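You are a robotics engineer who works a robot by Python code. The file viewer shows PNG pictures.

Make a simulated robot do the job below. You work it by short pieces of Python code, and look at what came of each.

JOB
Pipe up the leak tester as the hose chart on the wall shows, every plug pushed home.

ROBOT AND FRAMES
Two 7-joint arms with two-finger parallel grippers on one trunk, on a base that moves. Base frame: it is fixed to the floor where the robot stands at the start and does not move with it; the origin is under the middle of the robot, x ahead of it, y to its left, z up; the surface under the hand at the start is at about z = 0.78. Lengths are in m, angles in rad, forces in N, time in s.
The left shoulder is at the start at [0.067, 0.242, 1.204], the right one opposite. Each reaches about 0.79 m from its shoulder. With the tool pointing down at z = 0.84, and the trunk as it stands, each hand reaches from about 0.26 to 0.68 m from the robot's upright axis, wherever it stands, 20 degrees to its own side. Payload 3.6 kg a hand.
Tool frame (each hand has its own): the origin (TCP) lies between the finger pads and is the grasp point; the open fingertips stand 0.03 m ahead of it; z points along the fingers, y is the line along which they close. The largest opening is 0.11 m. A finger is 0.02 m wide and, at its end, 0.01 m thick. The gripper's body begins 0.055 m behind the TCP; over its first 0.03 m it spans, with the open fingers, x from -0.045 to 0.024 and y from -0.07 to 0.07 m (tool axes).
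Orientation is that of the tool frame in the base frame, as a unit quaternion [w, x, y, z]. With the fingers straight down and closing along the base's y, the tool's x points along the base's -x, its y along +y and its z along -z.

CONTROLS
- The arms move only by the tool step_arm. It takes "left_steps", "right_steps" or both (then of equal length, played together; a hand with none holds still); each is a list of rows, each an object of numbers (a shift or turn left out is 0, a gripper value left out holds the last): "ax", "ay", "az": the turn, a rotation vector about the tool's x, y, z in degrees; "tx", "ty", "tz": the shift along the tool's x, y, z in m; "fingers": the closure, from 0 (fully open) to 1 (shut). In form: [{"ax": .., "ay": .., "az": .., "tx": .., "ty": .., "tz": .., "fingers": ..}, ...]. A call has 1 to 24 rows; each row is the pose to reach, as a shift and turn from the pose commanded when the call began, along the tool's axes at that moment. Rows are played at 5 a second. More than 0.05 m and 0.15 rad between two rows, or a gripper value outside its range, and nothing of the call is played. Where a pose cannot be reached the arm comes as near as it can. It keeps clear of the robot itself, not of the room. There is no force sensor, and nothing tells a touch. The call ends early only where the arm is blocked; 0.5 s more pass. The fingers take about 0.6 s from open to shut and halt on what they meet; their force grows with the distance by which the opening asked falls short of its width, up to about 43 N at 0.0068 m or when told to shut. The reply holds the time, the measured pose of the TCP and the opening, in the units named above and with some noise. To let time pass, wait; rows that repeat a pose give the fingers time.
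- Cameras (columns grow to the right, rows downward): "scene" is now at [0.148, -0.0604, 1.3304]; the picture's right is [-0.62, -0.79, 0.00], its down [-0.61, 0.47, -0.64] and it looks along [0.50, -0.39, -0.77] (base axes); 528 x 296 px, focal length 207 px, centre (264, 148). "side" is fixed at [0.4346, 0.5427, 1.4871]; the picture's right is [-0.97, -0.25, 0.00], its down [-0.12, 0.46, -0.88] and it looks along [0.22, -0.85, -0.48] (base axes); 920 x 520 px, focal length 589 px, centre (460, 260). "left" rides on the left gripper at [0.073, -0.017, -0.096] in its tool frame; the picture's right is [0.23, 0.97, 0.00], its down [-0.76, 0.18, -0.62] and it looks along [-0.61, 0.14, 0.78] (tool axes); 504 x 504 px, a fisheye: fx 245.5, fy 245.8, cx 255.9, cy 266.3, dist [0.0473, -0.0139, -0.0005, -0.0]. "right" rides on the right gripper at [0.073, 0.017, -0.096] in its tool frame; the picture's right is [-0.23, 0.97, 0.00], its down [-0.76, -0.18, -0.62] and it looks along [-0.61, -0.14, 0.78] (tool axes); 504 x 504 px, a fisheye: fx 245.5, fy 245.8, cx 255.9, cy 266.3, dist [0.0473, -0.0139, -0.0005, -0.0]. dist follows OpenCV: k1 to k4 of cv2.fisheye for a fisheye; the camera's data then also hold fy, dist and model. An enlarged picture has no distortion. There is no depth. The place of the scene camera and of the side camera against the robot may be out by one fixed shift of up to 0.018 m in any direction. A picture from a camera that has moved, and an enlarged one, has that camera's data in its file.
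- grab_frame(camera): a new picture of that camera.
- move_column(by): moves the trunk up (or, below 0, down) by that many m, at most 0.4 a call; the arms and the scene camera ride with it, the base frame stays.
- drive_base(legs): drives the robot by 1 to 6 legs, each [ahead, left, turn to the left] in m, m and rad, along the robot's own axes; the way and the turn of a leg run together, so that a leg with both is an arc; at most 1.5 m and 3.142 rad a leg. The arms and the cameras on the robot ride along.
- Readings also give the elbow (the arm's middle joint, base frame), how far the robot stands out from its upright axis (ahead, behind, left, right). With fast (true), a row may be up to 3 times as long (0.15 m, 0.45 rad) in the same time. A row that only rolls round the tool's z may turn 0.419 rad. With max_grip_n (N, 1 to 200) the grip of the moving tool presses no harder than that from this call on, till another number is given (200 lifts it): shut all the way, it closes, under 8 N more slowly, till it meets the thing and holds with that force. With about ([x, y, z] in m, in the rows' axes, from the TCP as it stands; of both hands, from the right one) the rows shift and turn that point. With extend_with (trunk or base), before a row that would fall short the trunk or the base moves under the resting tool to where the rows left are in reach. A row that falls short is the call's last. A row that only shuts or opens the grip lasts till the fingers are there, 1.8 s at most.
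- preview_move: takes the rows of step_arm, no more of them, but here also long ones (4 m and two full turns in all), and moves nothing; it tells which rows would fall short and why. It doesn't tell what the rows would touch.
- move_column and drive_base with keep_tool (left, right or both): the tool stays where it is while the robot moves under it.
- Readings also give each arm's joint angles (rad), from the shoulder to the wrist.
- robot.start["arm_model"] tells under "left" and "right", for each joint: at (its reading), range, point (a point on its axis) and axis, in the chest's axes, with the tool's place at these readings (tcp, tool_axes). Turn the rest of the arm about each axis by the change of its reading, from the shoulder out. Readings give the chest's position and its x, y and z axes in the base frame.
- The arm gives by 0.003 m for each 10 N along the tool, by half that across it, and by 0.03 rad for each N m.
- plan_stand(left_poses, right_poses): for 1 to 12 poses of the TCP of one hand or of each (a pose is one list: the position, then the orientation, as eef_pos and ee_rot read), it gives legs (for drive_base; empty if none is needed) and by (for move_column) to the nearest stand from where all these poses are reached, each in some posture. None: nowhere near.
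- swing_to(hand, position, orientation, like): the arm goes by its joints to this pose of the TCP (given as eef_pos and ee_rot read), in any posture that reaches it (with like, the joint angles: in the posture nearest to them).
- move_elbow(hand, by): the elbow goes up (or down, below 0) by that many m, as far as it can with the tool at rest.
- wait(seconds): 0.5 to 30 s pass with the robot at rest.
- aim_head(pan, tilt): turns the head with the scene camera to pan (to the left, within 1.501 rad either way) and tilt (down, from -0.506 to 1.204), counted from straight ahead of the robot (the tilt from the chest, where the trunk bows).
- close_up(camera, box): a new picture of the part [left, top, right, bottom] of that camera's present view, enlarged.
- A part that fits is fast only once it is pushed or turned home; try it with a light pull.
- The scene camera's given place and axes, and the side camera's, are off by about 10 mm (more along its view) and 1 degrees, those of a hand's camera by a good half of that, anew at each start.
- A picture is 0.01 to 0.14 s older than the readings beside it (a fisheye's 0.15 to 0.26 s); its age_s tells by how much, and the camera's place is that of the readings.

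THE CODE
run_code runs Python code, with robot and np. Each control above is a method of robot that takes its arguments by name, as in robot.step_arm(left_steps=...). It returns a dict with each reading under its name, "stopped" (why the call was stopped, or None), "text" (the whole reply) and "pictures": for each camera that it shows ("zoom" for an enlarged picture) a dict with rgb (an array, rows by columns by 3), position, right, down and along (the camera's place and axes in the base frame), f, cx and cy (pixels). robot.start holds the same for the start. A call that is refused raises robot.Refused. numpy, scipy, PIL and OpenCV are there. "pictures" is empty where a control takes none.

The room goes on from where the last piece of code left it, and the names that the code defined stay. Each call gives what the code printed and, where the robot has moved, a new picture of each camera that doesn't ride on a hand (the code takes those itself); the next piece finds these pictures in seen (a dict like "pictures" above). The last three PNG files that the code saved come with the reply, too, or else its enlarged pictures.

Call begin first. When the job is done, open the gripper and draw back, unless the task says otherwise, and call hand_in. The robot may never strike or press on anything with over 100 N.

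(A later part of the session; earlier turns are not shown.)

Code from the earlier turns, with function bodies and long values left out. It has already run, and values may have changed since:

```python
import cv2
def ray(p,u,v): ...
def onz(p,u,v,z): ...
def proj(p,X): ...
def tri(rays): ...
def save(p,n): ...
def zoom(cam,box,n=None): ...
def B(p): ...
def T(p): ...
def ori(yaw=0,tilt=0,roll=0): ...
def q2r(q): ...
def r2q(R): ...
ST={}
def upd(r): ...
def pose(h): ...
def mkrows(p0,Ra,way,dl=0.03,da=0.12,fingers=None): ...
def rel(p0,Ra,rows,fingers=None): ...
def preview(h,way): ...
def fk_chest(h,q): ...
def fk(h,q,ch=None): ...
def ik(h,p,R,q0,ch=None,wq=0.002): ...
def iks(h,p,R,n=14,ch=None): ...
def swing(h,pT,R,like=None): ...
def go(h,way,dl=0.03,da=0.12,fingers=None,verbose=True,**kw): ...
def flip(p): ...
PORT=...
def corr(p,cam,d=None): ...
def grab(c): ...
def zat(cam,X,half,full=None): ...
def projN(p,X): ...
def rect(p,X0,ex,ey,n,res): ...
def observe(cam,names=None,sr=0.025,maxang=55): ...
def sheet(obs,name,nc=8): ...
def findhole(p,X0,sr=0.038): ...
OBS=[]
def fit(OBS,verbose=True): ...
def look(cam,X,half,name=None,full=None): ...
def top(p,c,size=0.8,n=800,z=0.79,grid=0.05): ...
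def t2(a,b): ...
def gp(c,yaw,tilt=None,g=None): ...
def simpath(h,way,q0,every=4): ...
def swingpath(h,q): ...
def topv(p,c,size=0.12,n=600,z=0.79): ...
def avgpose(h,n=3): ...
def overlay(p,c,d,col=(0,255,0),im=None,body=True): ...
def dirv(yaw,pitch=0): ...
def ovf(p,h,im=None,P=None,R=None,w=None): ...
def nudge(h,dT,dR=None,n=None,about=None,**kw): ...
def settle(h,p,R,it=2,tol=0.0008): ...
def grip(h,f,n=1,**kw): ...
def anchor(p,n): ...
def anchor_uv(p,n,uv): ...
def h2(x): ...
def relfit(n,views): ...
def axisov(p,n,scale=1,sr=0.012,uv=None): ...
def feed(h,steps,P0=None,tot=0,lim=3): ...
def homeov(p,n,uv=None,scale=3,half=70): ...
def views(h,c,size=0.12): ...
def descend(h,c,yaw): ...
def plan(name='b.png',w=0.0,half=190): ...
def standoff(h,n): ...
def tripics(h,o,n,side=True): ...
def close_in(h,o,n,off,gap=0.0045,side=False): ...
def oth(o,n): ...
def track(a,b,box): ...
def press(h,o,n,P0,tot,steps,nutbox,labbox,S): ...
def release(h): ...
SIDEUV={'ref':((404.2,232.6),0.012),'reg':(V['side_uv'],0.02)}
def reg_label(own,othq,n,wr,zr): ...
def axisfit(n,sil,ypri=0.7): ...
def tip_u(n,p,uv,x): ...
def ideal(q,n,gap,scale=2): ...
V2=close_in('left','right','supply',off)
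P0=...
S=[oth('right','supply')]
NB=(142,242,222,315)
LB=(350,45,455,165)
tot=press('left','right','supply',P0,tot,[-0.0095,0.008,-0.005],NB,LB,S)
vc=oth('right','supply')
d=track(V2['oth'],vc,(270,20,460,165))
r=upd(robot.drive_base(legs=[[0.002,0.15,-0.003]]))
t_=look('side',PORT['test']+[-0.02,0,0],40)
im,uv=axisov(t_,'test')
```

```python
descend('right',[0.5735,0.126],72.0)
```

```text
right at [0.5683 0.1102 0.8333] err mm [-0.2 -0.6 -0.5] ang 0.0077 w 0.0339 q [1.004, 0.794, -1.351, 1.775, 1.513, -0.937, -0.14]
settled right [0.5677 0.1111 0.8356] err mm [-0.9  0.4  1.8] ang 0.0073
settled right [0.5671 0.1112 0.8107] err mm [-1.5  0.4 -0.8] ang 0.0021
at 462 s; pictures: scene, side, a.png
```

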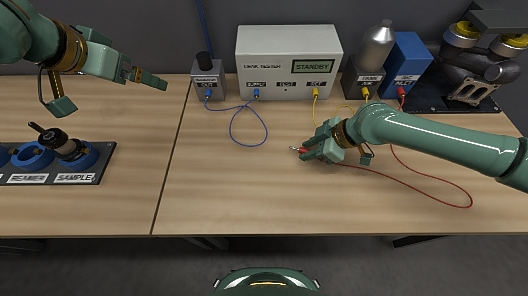

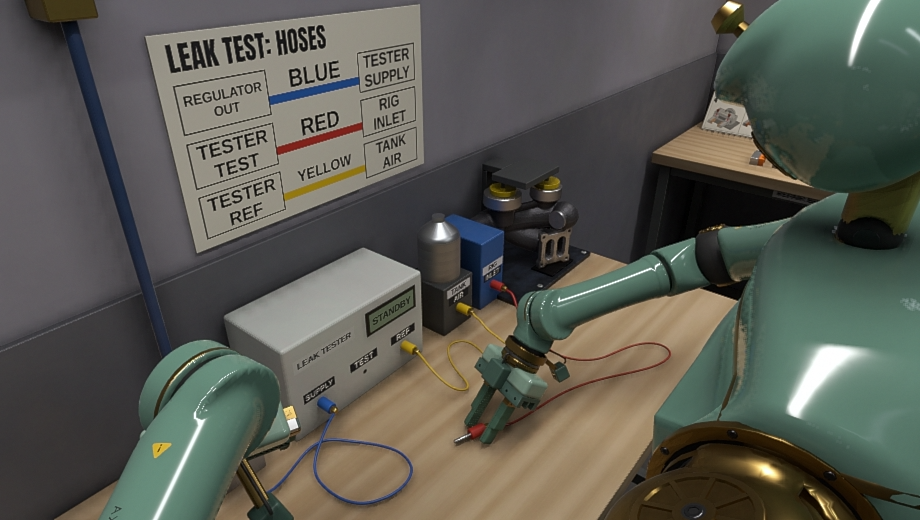

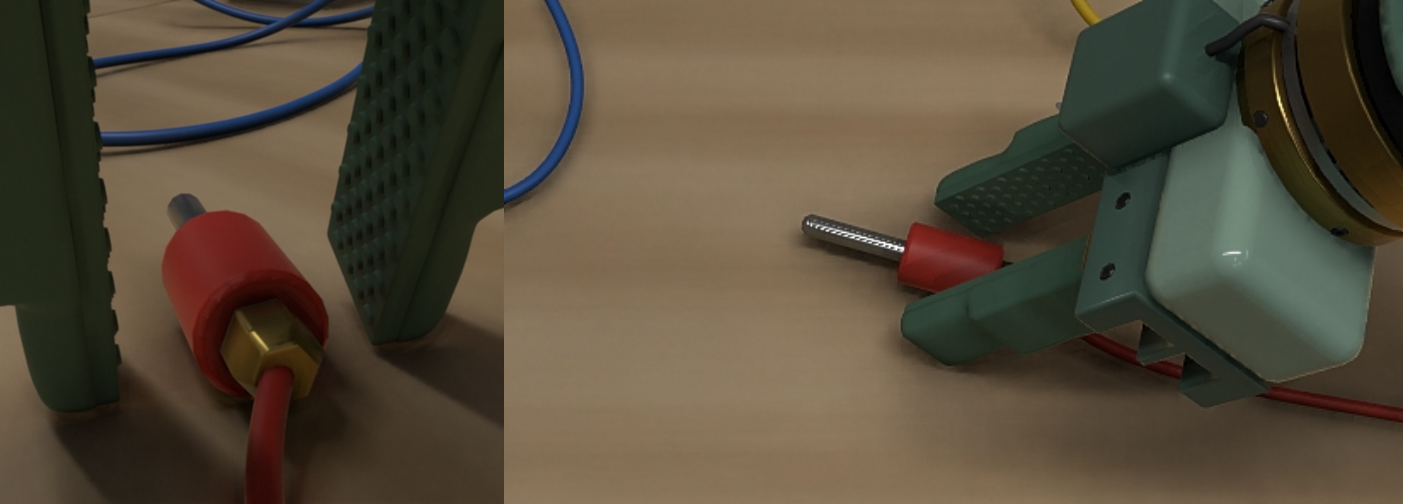

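```python
nudge('right',[0.0018,-0.0006,0]); grip('right',1.0); upd(robot.wait(seconds=0.5))
go('right',[gp([0.5735,0.128,0.83],72)],dl=0.012)
go('right',[gp([0.58,0.20,0.845],40),gp([0.64,0.19,0.845],5),gp([0.70,0.169,0.84],0)],dl=0.015,da=0.1)
standoff('right','test')
vs=look('side',PORT['test']+[-0.02,0,0],40); save(axisov(vs,'test',uv=SIDEUV['test'][0])[0],'c.png')
go('left',[([0.64,0.42,0.97],ori(-50,35)),([0.665,0.343,0.89],ori(-63,35))],fingers=0)
V=tripics('right','left','test',side=False)
```

```text
width 0.0161
right at [0.5677 0.1125 0.8516] err mm [-0.8 -0.3 -0.2] ang 0.003 w 0.0162 q [1.035, 0.805, -1.344, 1.819, 1.527, -0.983, -0.091]
right at [0.6867 0.1691 0.8628] err mm [2.7 0.1 1. ] ang 0.0042 w 0.0162 q [1.005, 0.281, -1.183, 1.489, 0.831, -1.595, 1.559]
right at [0.7067 0.1673 0.8497] err mm [-0.5 -1.3 -1.7] ang 0.0041 w 0.0162 q [1.023, 0.244, -1.189, 1.367, 0.806, -1.499, 1.491]
settled right [0.7062 0.1686 0.8501] err mm [-1.  -0.  -1.3] ang 0.0031
side hole [364.8 202.8] -1
left at [0.6658 0.3424 0.8901] err mm [ 0.8 -0.6  0.1] ang 0.0033 w 0.1101 q [1.101, 0.616, -1.175, 1.531, 1.6, -1.157, -0.023]
left hole [299.2 433.6] 0.99
at 475 s; pictures: scene, side, c.png, a.png, b.png
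```

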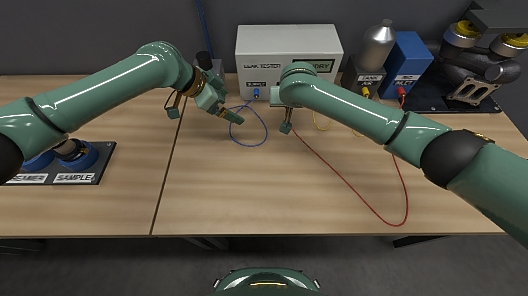

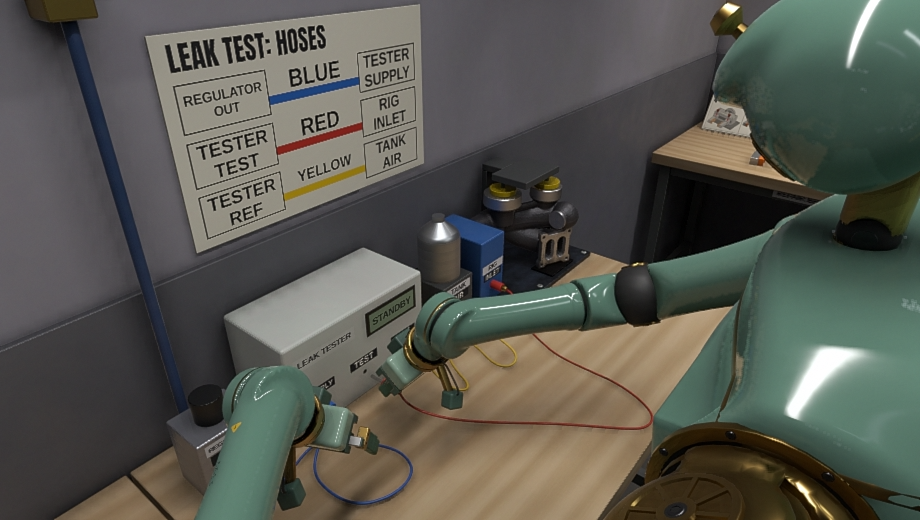

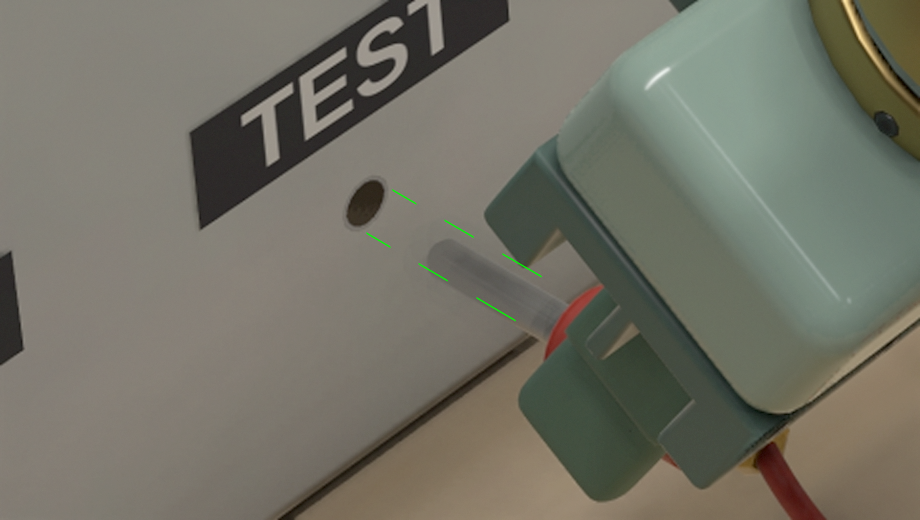

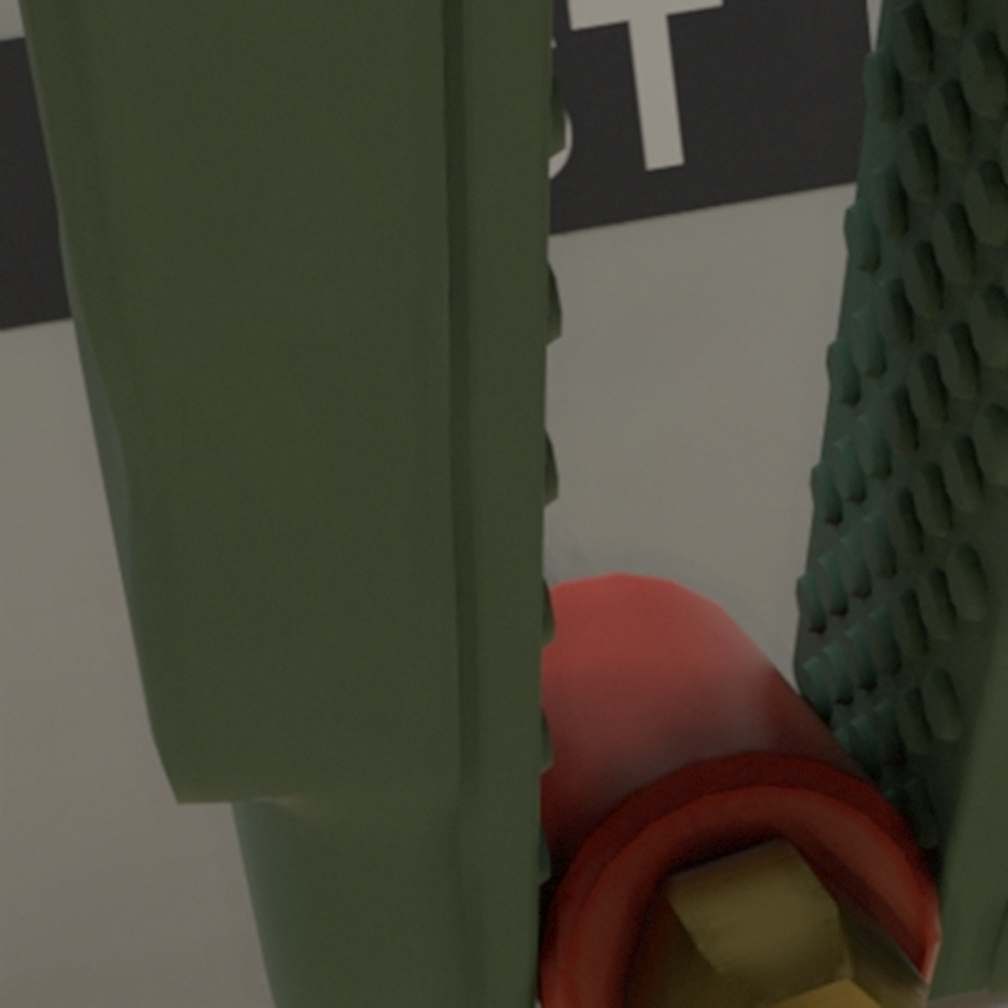

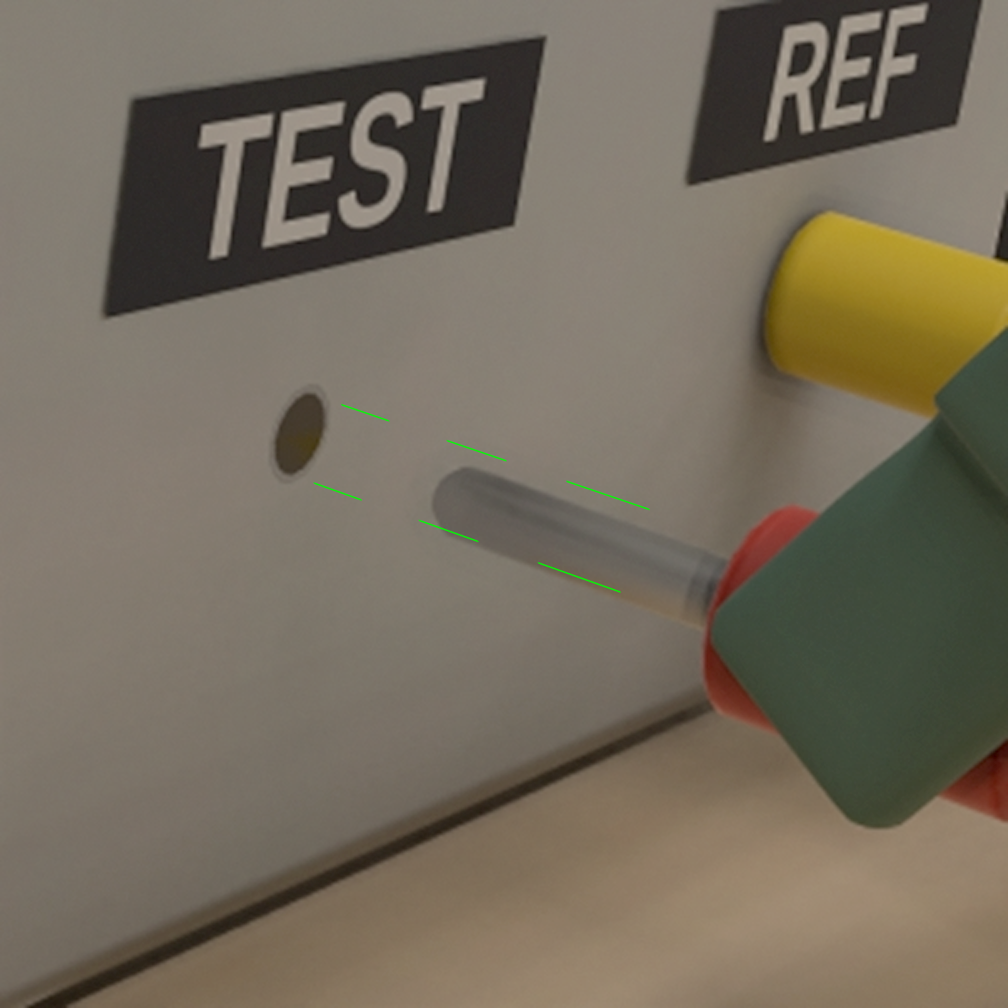

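```python
oq=anchor_uv(V['oth'],'test',V['oth_uv']); sq=anchor_uv(vs,'test',SIDEUV['test'][0])
wq=reg_label(V['own'],oq,'test',(-0.0195,-0.009),(0.009,0.025))
x=axisfit('test',[(oq,h2((490,473)),0.003),(oq,h2((715,555)),0.003),(oq,h2((480,545)),0.003),(oq,h2((695,624)),0.003),(sq,(462,243),0.003),(sq,(555,298),0.003),(sq,(450,283),0.003),(sq,(535,335),0.003),(wq,h2((735,622)),0.009),(wq,h2((850,760)),0.009)])
off=tip_u('test',oq,h2((461,501)),x)
relfit('test',[(vs,SIDEUV['test'][0],(445,257),None),(V['oth'],V['oth_uv'],h2((461,501)),h2((705,589)))])
V2=close_in('right','left','test',off,side=False)
oq=anchor_uv(V2['oth'],'test',V2['oth_uv']); wq=reg_label(V2['own'],oq,'test',(-0.0195,-0.009),(0.009,0.025))
save(ideal(wq,'test',0.0045),'a.png')
vs=look('side',PORT['test']+[-0.02,0,0],40); save(axisov(vs,'test',uv=SIDEUV['test'][0])[0],'c.png')
```

```text
label match 0.994 shift mm [ 0.  -1.1  1. ]
axis at -17mm: w,z mm [ 0.43 -0.64] yaw,pitch [0.03 0.7 ] res [-0.2 -0.6  0.1 -0.6 -0.8  0.2 -1.  -0.9 -1.1  0.  -0.5]
tip - hole [-17.42   0.45  -0.69]
tip - hole mm [-17.41   0.46  -0.73] res [0.01 0.01]
 pitch if yaw is nominal 0.51 n [ 0.006   0.3398 -0.9405]
cmd [12.9 -0.5  0.7] meas [14.1  0.2  2.2]
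left hole [301.8 434. ] 0.94
label match 0.996 shift mm [ 0.   0.1 -0.2]
side hole [364.8 202.8] -1
at 478 s; pictures: scene, side, b.png, a.png, c.png
```

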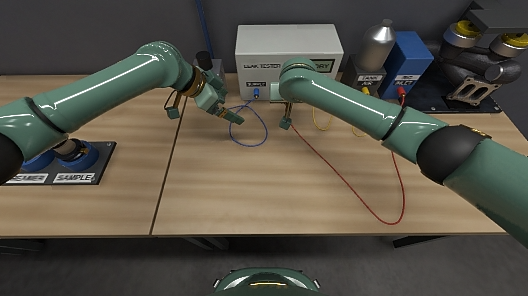

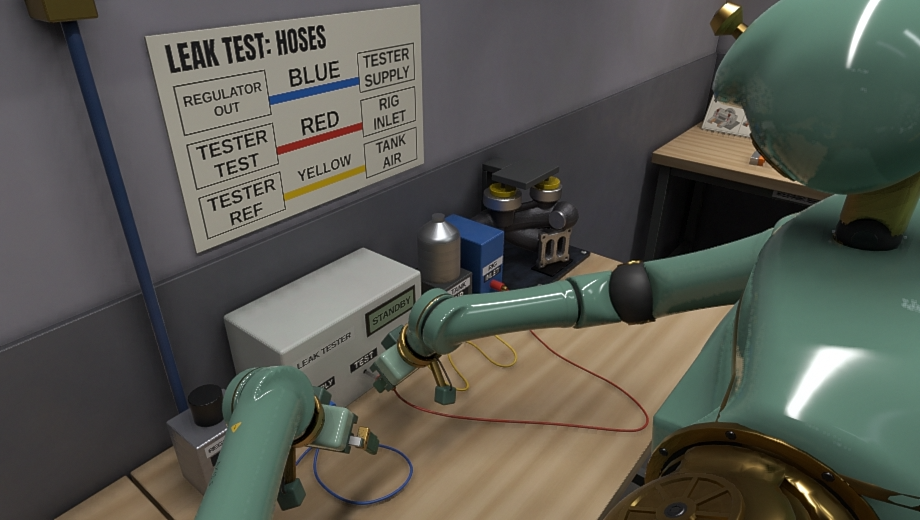

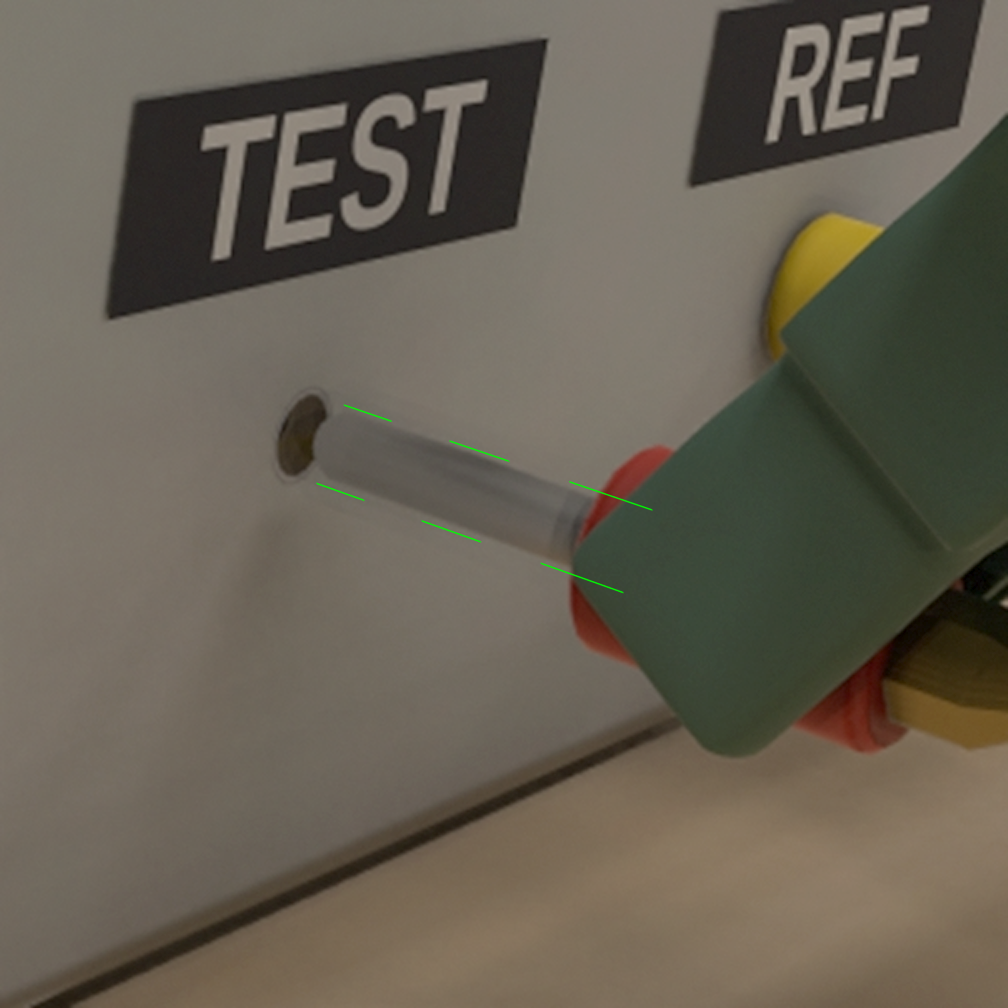

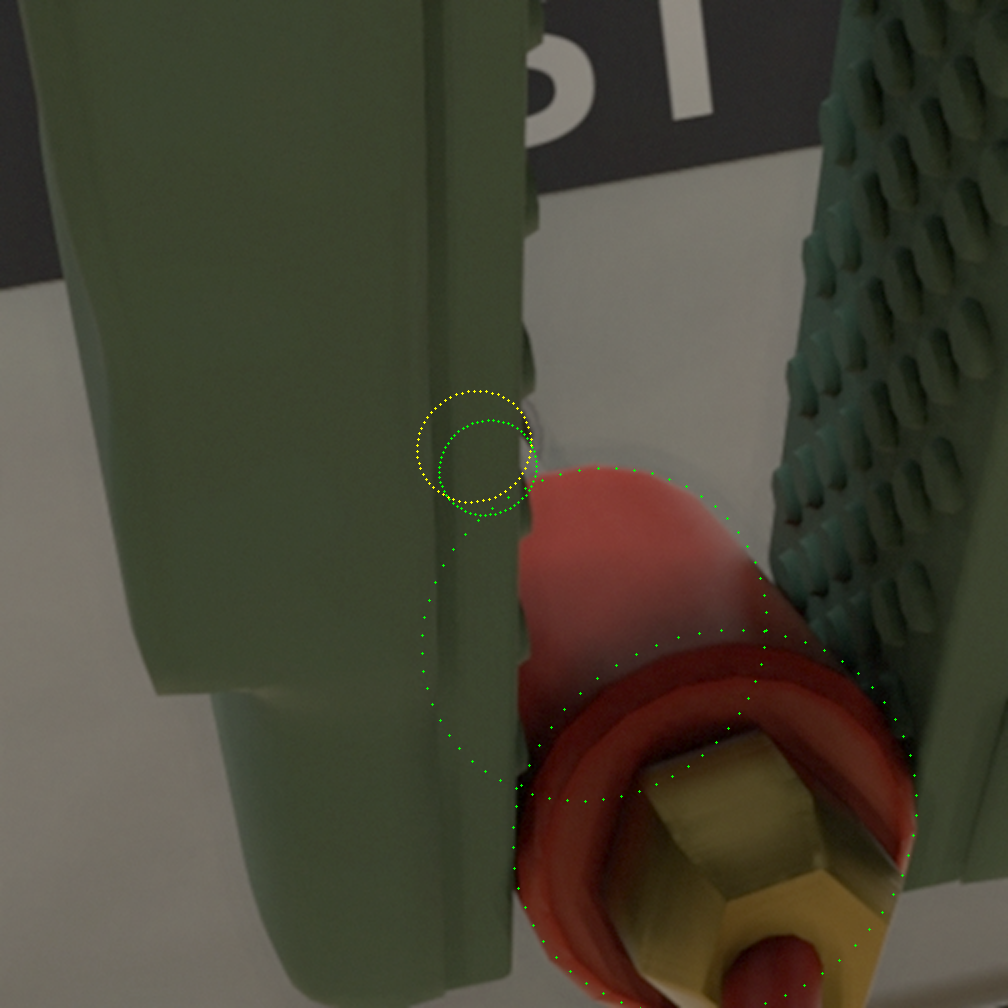

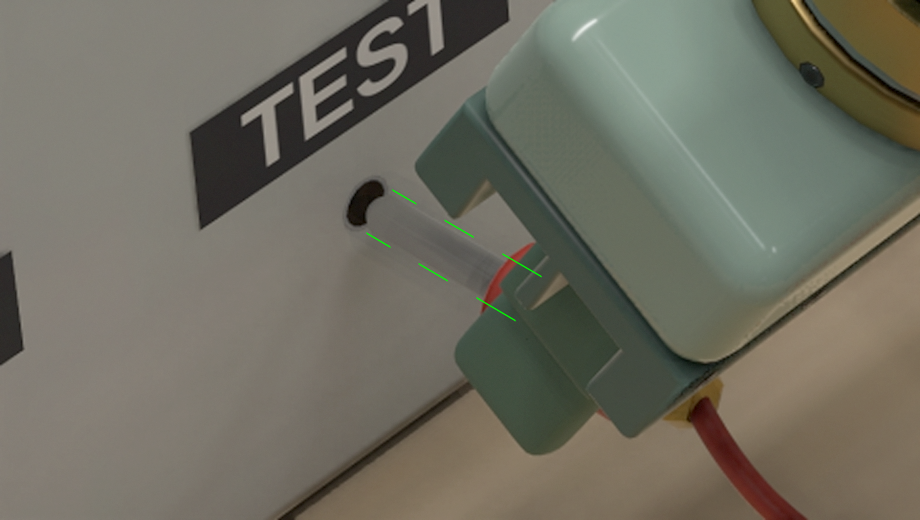

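```python
P0,tot=feed('right',[0.007,0.007],lim=2.5)
if tot>0.0135: P0,tot=feed('right',[0.008,0.004,0.004,0.002],P0,tot,6.5)
S=[oth('left','test')]; save(S[0],'a.png')
```

```text
cmd 7.0 meas [ 5.7 -0.2  0.3] u 0.7261 rot [-0.09  0.28 -0.15] w 0.0162
cmd 14.0 meas [13.1 -0.2 -1. ] u 0.7334 rot [-0.07  0.38 -0.16] w 0.0162
cmd 22.0 meas [20.4  1.1 -0.6] u 0.7408 rot [-0.13  0.62 -0.14] w 0.0162
cmd 26.0 meas [21.3  1.1 -0.3] u 0.7417 rot [-0.14  0.65 -0.17] w 0.0162
cmd 30.0 meas [25.8 -0.3 -0.3] u 0.7461 rot [-0.13  0.62 -0.14] w 0.0162
cmd 32.0 meas [27.5  0.4 -0.8] u 0.7479 rot [-0.13  0.62 -0.14] w 0.0162
at 491 s; pictures: scene, side, a.png
```

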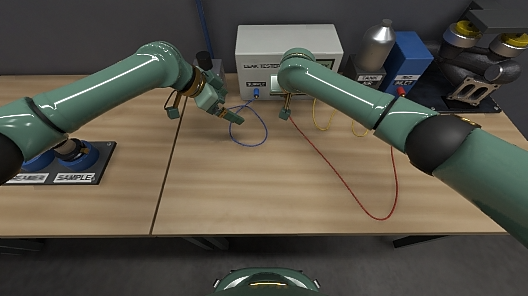

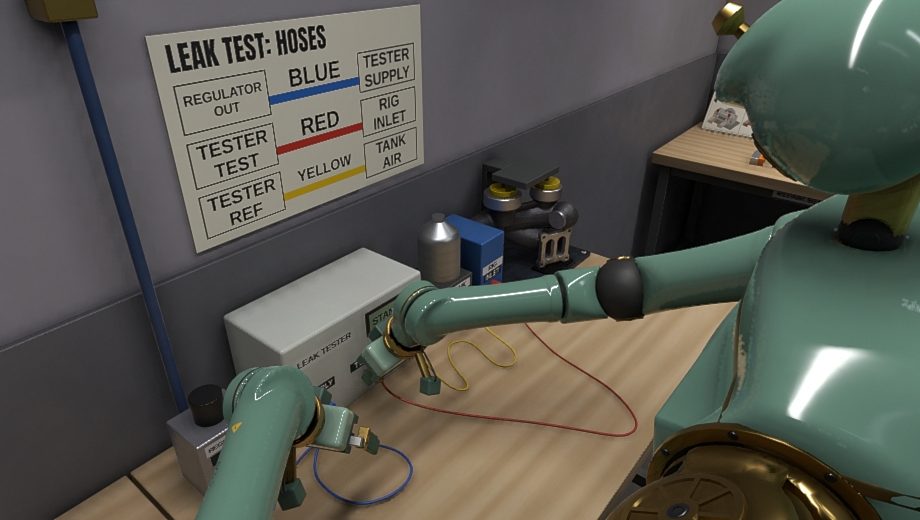

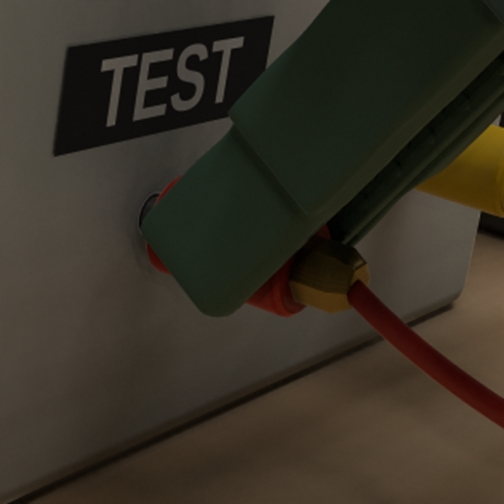

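```python
NB=(292,245,370,315); LB=(50,35,170,160)
tot=press('right','left','test',P0,tot,[0.002,0.002,0.002,0.002],NB,LB,S)
save(S[-1],'a.png')
```

```text
cmd 34.0 meas [30.8  0.5 -0.4] u 0.7511 rot [-0.16  0.51 -0.14] w 0.0162
   nut moved mm [-2.72 -0.94]
cmd 36.0 meas [31.8  1.6  1.1] u 0.7521 rot [-0.05  0.49 -0.17] w 0.0162
   nut moved mm [-3.91 -1.31]
cmd 38.0 meas [31.8  1.3  0.1] u 0.7522 rot [-0.06  0.87 -0.07] w 0.0162
   nut moved mm [-4.71 -1.7 ]
cmd 40.0 meas [32.   1.3  0.4] u 0.7523 rot [-0.15  1.   -0.05] w 0.0162
   nut moved mm [-4.64 -1.94]
at 497 s; pictures: scene, side, a.png
```

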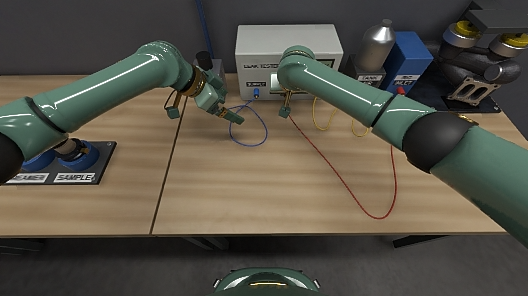

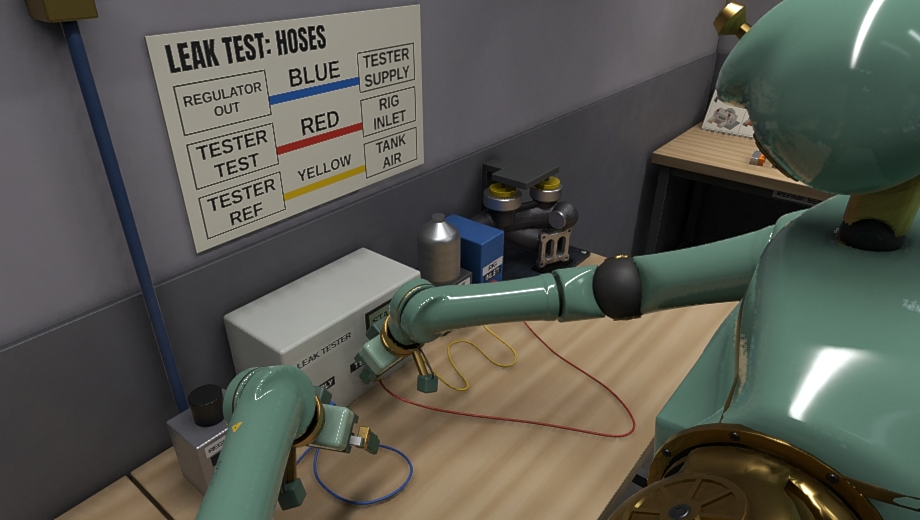

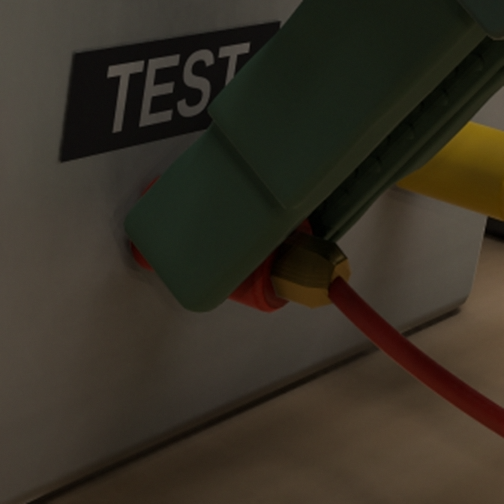

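```python
tot=press('right','left','test',P0,tot,[0.001,-0.011,0.0085,-0.005],NB,LB,S)
release('right')
vc=oth('left','test'); d=track(V2['oth'],vc,(50,35,170,160))
save(np.hstack([vc['rgb'],cv2.resize(homeov(vc,'test',V2['oth_uv']+d,3,84),(504,504))]),'a.png')
go('right',[([0.62,0.05,1.03],ori(5,35)),([0.55,-0.08,1.08],ori(10,35))],fingers=0)
go('left',[([0.62,0.42,0.99],ori(-40,35)),([0.55,0.55,1.08],ori(-10,35))])
plan('b.png',w=0.1)
```

```text
cmd 41.0 meas [32.   1.4  0.4] u 0.7523 rot [-0.02  1.12 -0.11] w 0.0162
   nut moved mm [-4.66 -2.04]
cmd 30.0 meas [32.2  1.  -0.7] u 0.7525 rot [-0.3  -0.06 -0.18] w 0.0162
   nut moved mm [-4.61 -0.8 ]
cmd 38.5 meas [32.6  0.1  0.9] u 0.7529 rot [-0.21  0.84 -0.14] w 0.0162
   nut moved mm [-4.69 -1.72]
cmd 33.5 meas [32.4  0.1  0.6] u 0.7527 rot [-0.22  0.47 -0.12] w 0.0162
   nut moved mm [-4.62 -1.41]
width 0.0374
right at [0.7022 0.1682 0.9435] err mm [-2.2  0.8  1.7] ang 0.002 w 0.0374 q [1.133, 0.278, -1.11, 1.55, 1.033, -1.792, 1.58]
right at [ 0.5495 -0.0773  1.0815] err mm [-0.5  2.7  1.5] ang 0.0059 w 0.1099 q [0.977, 1.304, -0.635, 2.347, 1.688, -1.689, 1.274]
left at [0.5513 0.5502 1.0808] err mm [1.3 0.2 0.8] ang 0.0051 w 0.1101 q [1.312, 1.401, -1.021, 2.33, 1.669, -1.525, 1.211]
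at 513 s; pictures: scene, side, a.png, b.png
```

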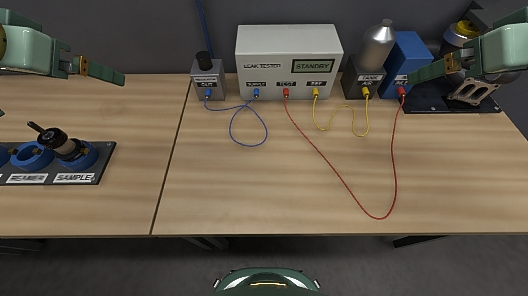

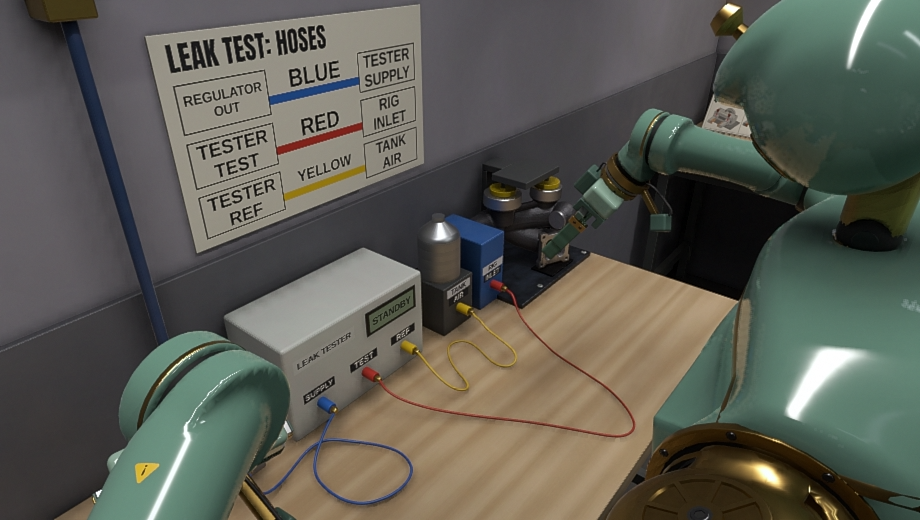

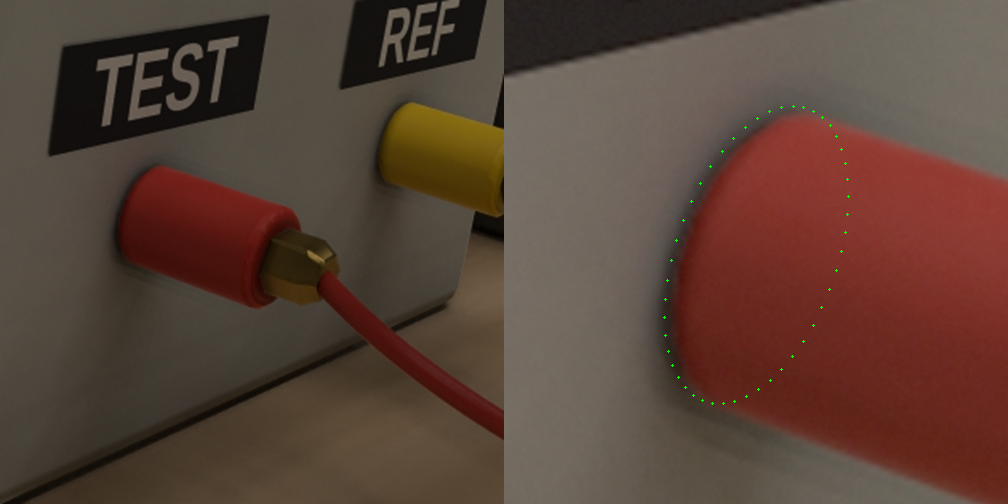

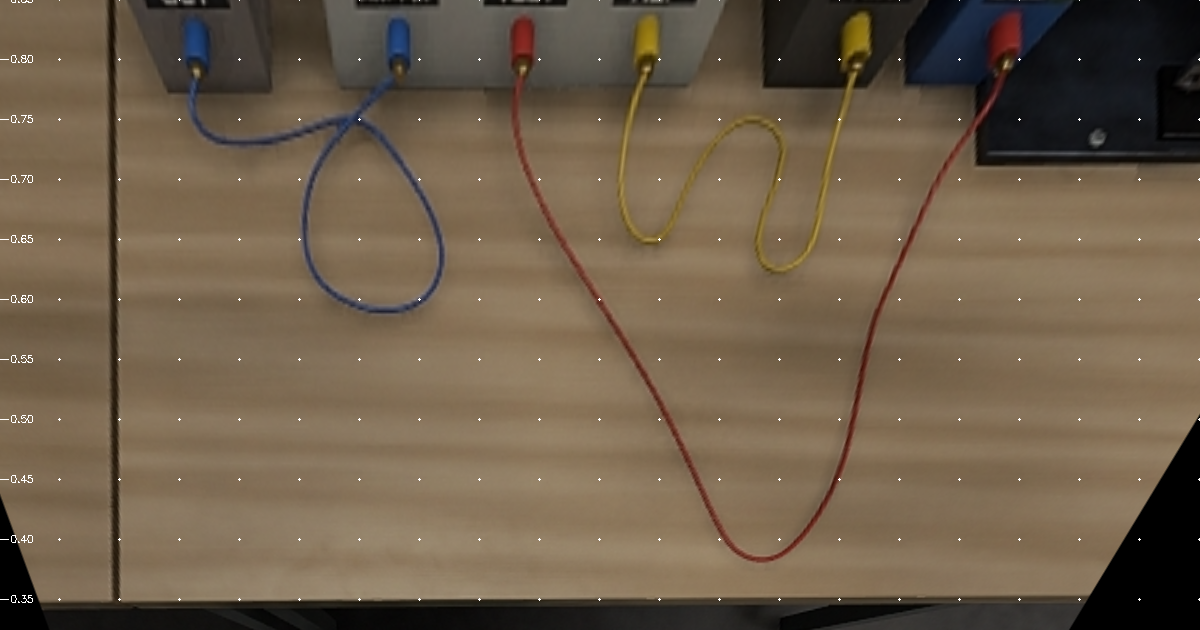

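```python
r=upd(robot.drive_base(legs=[[-0.10,-0.12,0.0]])); print(r['stopped'])
go('left',[([0.42,0.50,1.05],ori(0,35))])
upd(robot.wait(seconds=10))
ims=[]
for n in ['reg','supply','test','ref','tank','rig']:
    o=[o for o in OBS if o['cam']=='side' and o['n']==n and o['sc']>0.85][-1]
    p=look('side',PORT[n]+[-0.015,0,0],40); 
    oo,d=ray(corr(o['raw'],'side'),*o['uv']); uv=proj(p,oo+d)
    im=homeov(p,n,uv,2,110); cv2.putText(im,n,(5,20),0,0.7,(255,255,255),2); ims.append(im)
save(np.vstack([np.hstack(ims[:3]),np.hstack(ims[3:])]),'a.png')
save(robot.close_up(camera='scene',box=[120,30,440,210])['pictures']['zoom'],'b.png')
print(ST['left_width'],ST['right_width'],T(pose('left')[0]),T(pose('right')[0]))
```

```text
None
left at [0.4203 0.4996 1.0502] err mm [ 0.3 -0.4  0.2] ang 0.0036 w 0.1101 q [1.196, 1.66, -1.075, 2.367, 1.513, -1.281, 1.189]
0.1101 0.1099 [0.4202 0.4997 1.0502] [ 0.4503 -0.1963  1.081 ]
at 527 s; pictures: scene, side, a.png, b.png
```

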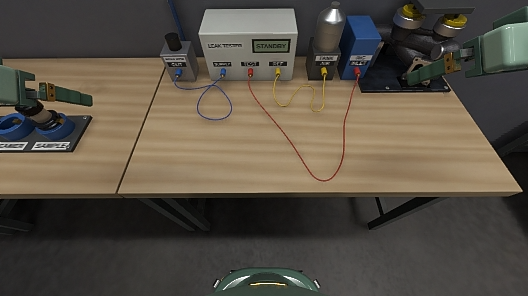

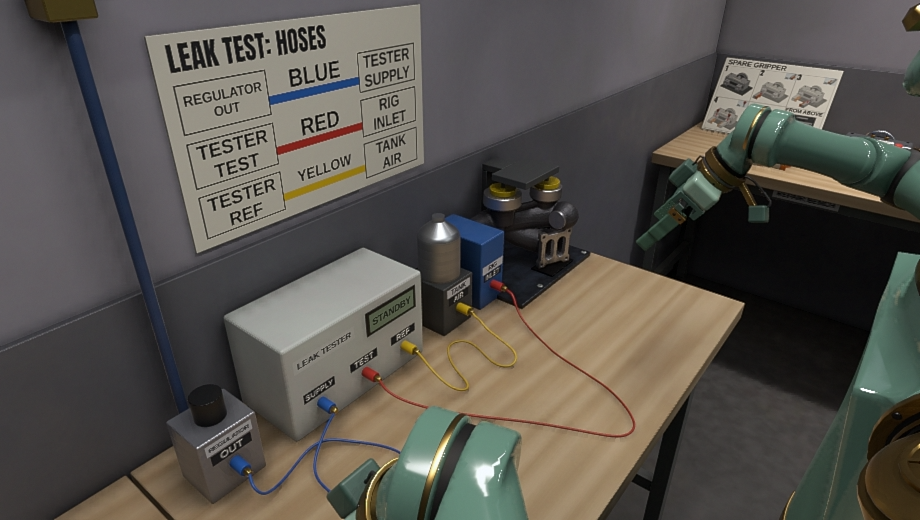

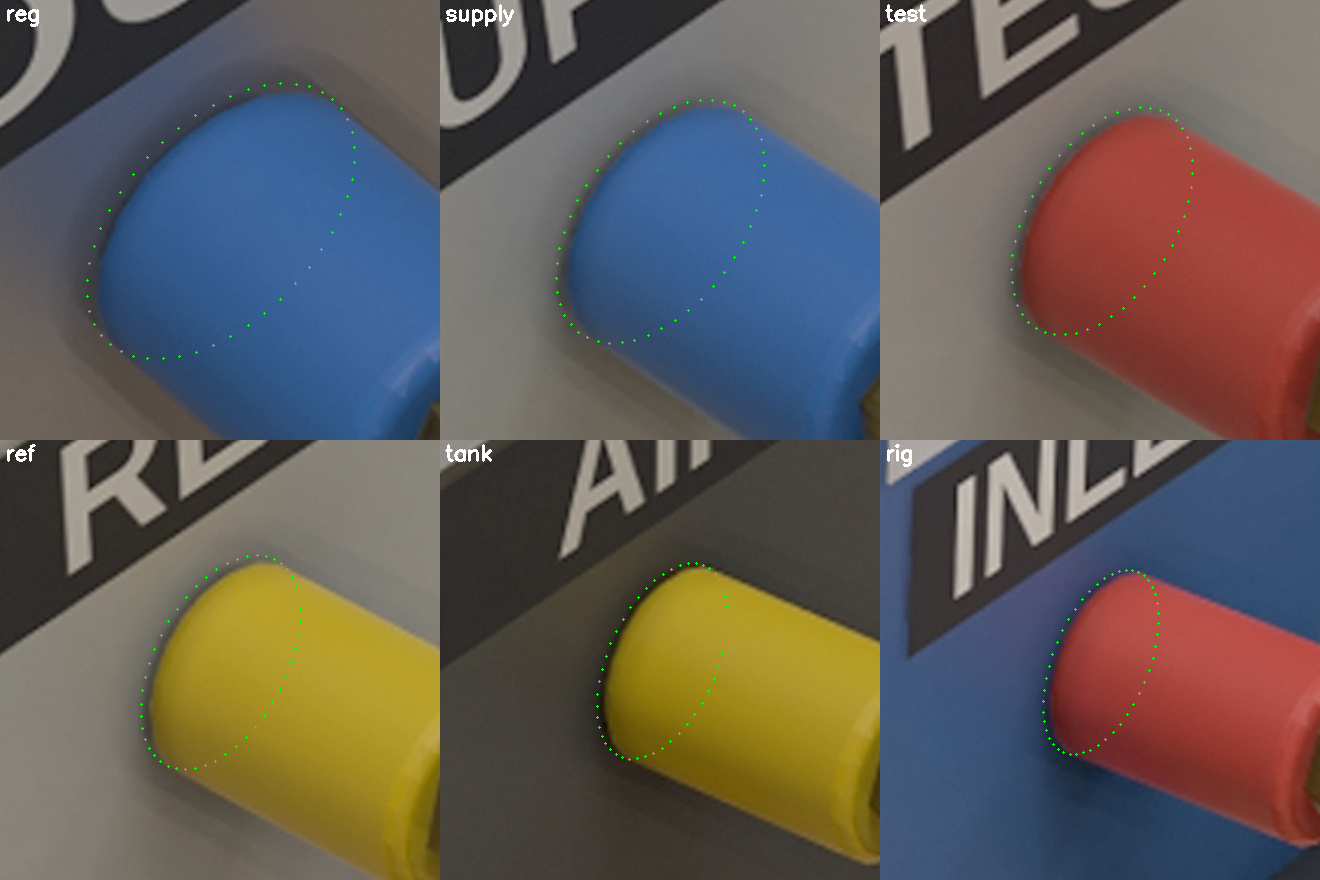

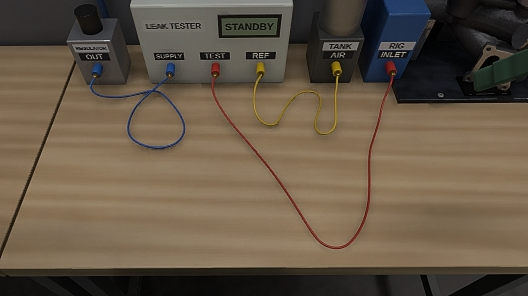

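Request:
hand_in()

```text
Handed in.
```

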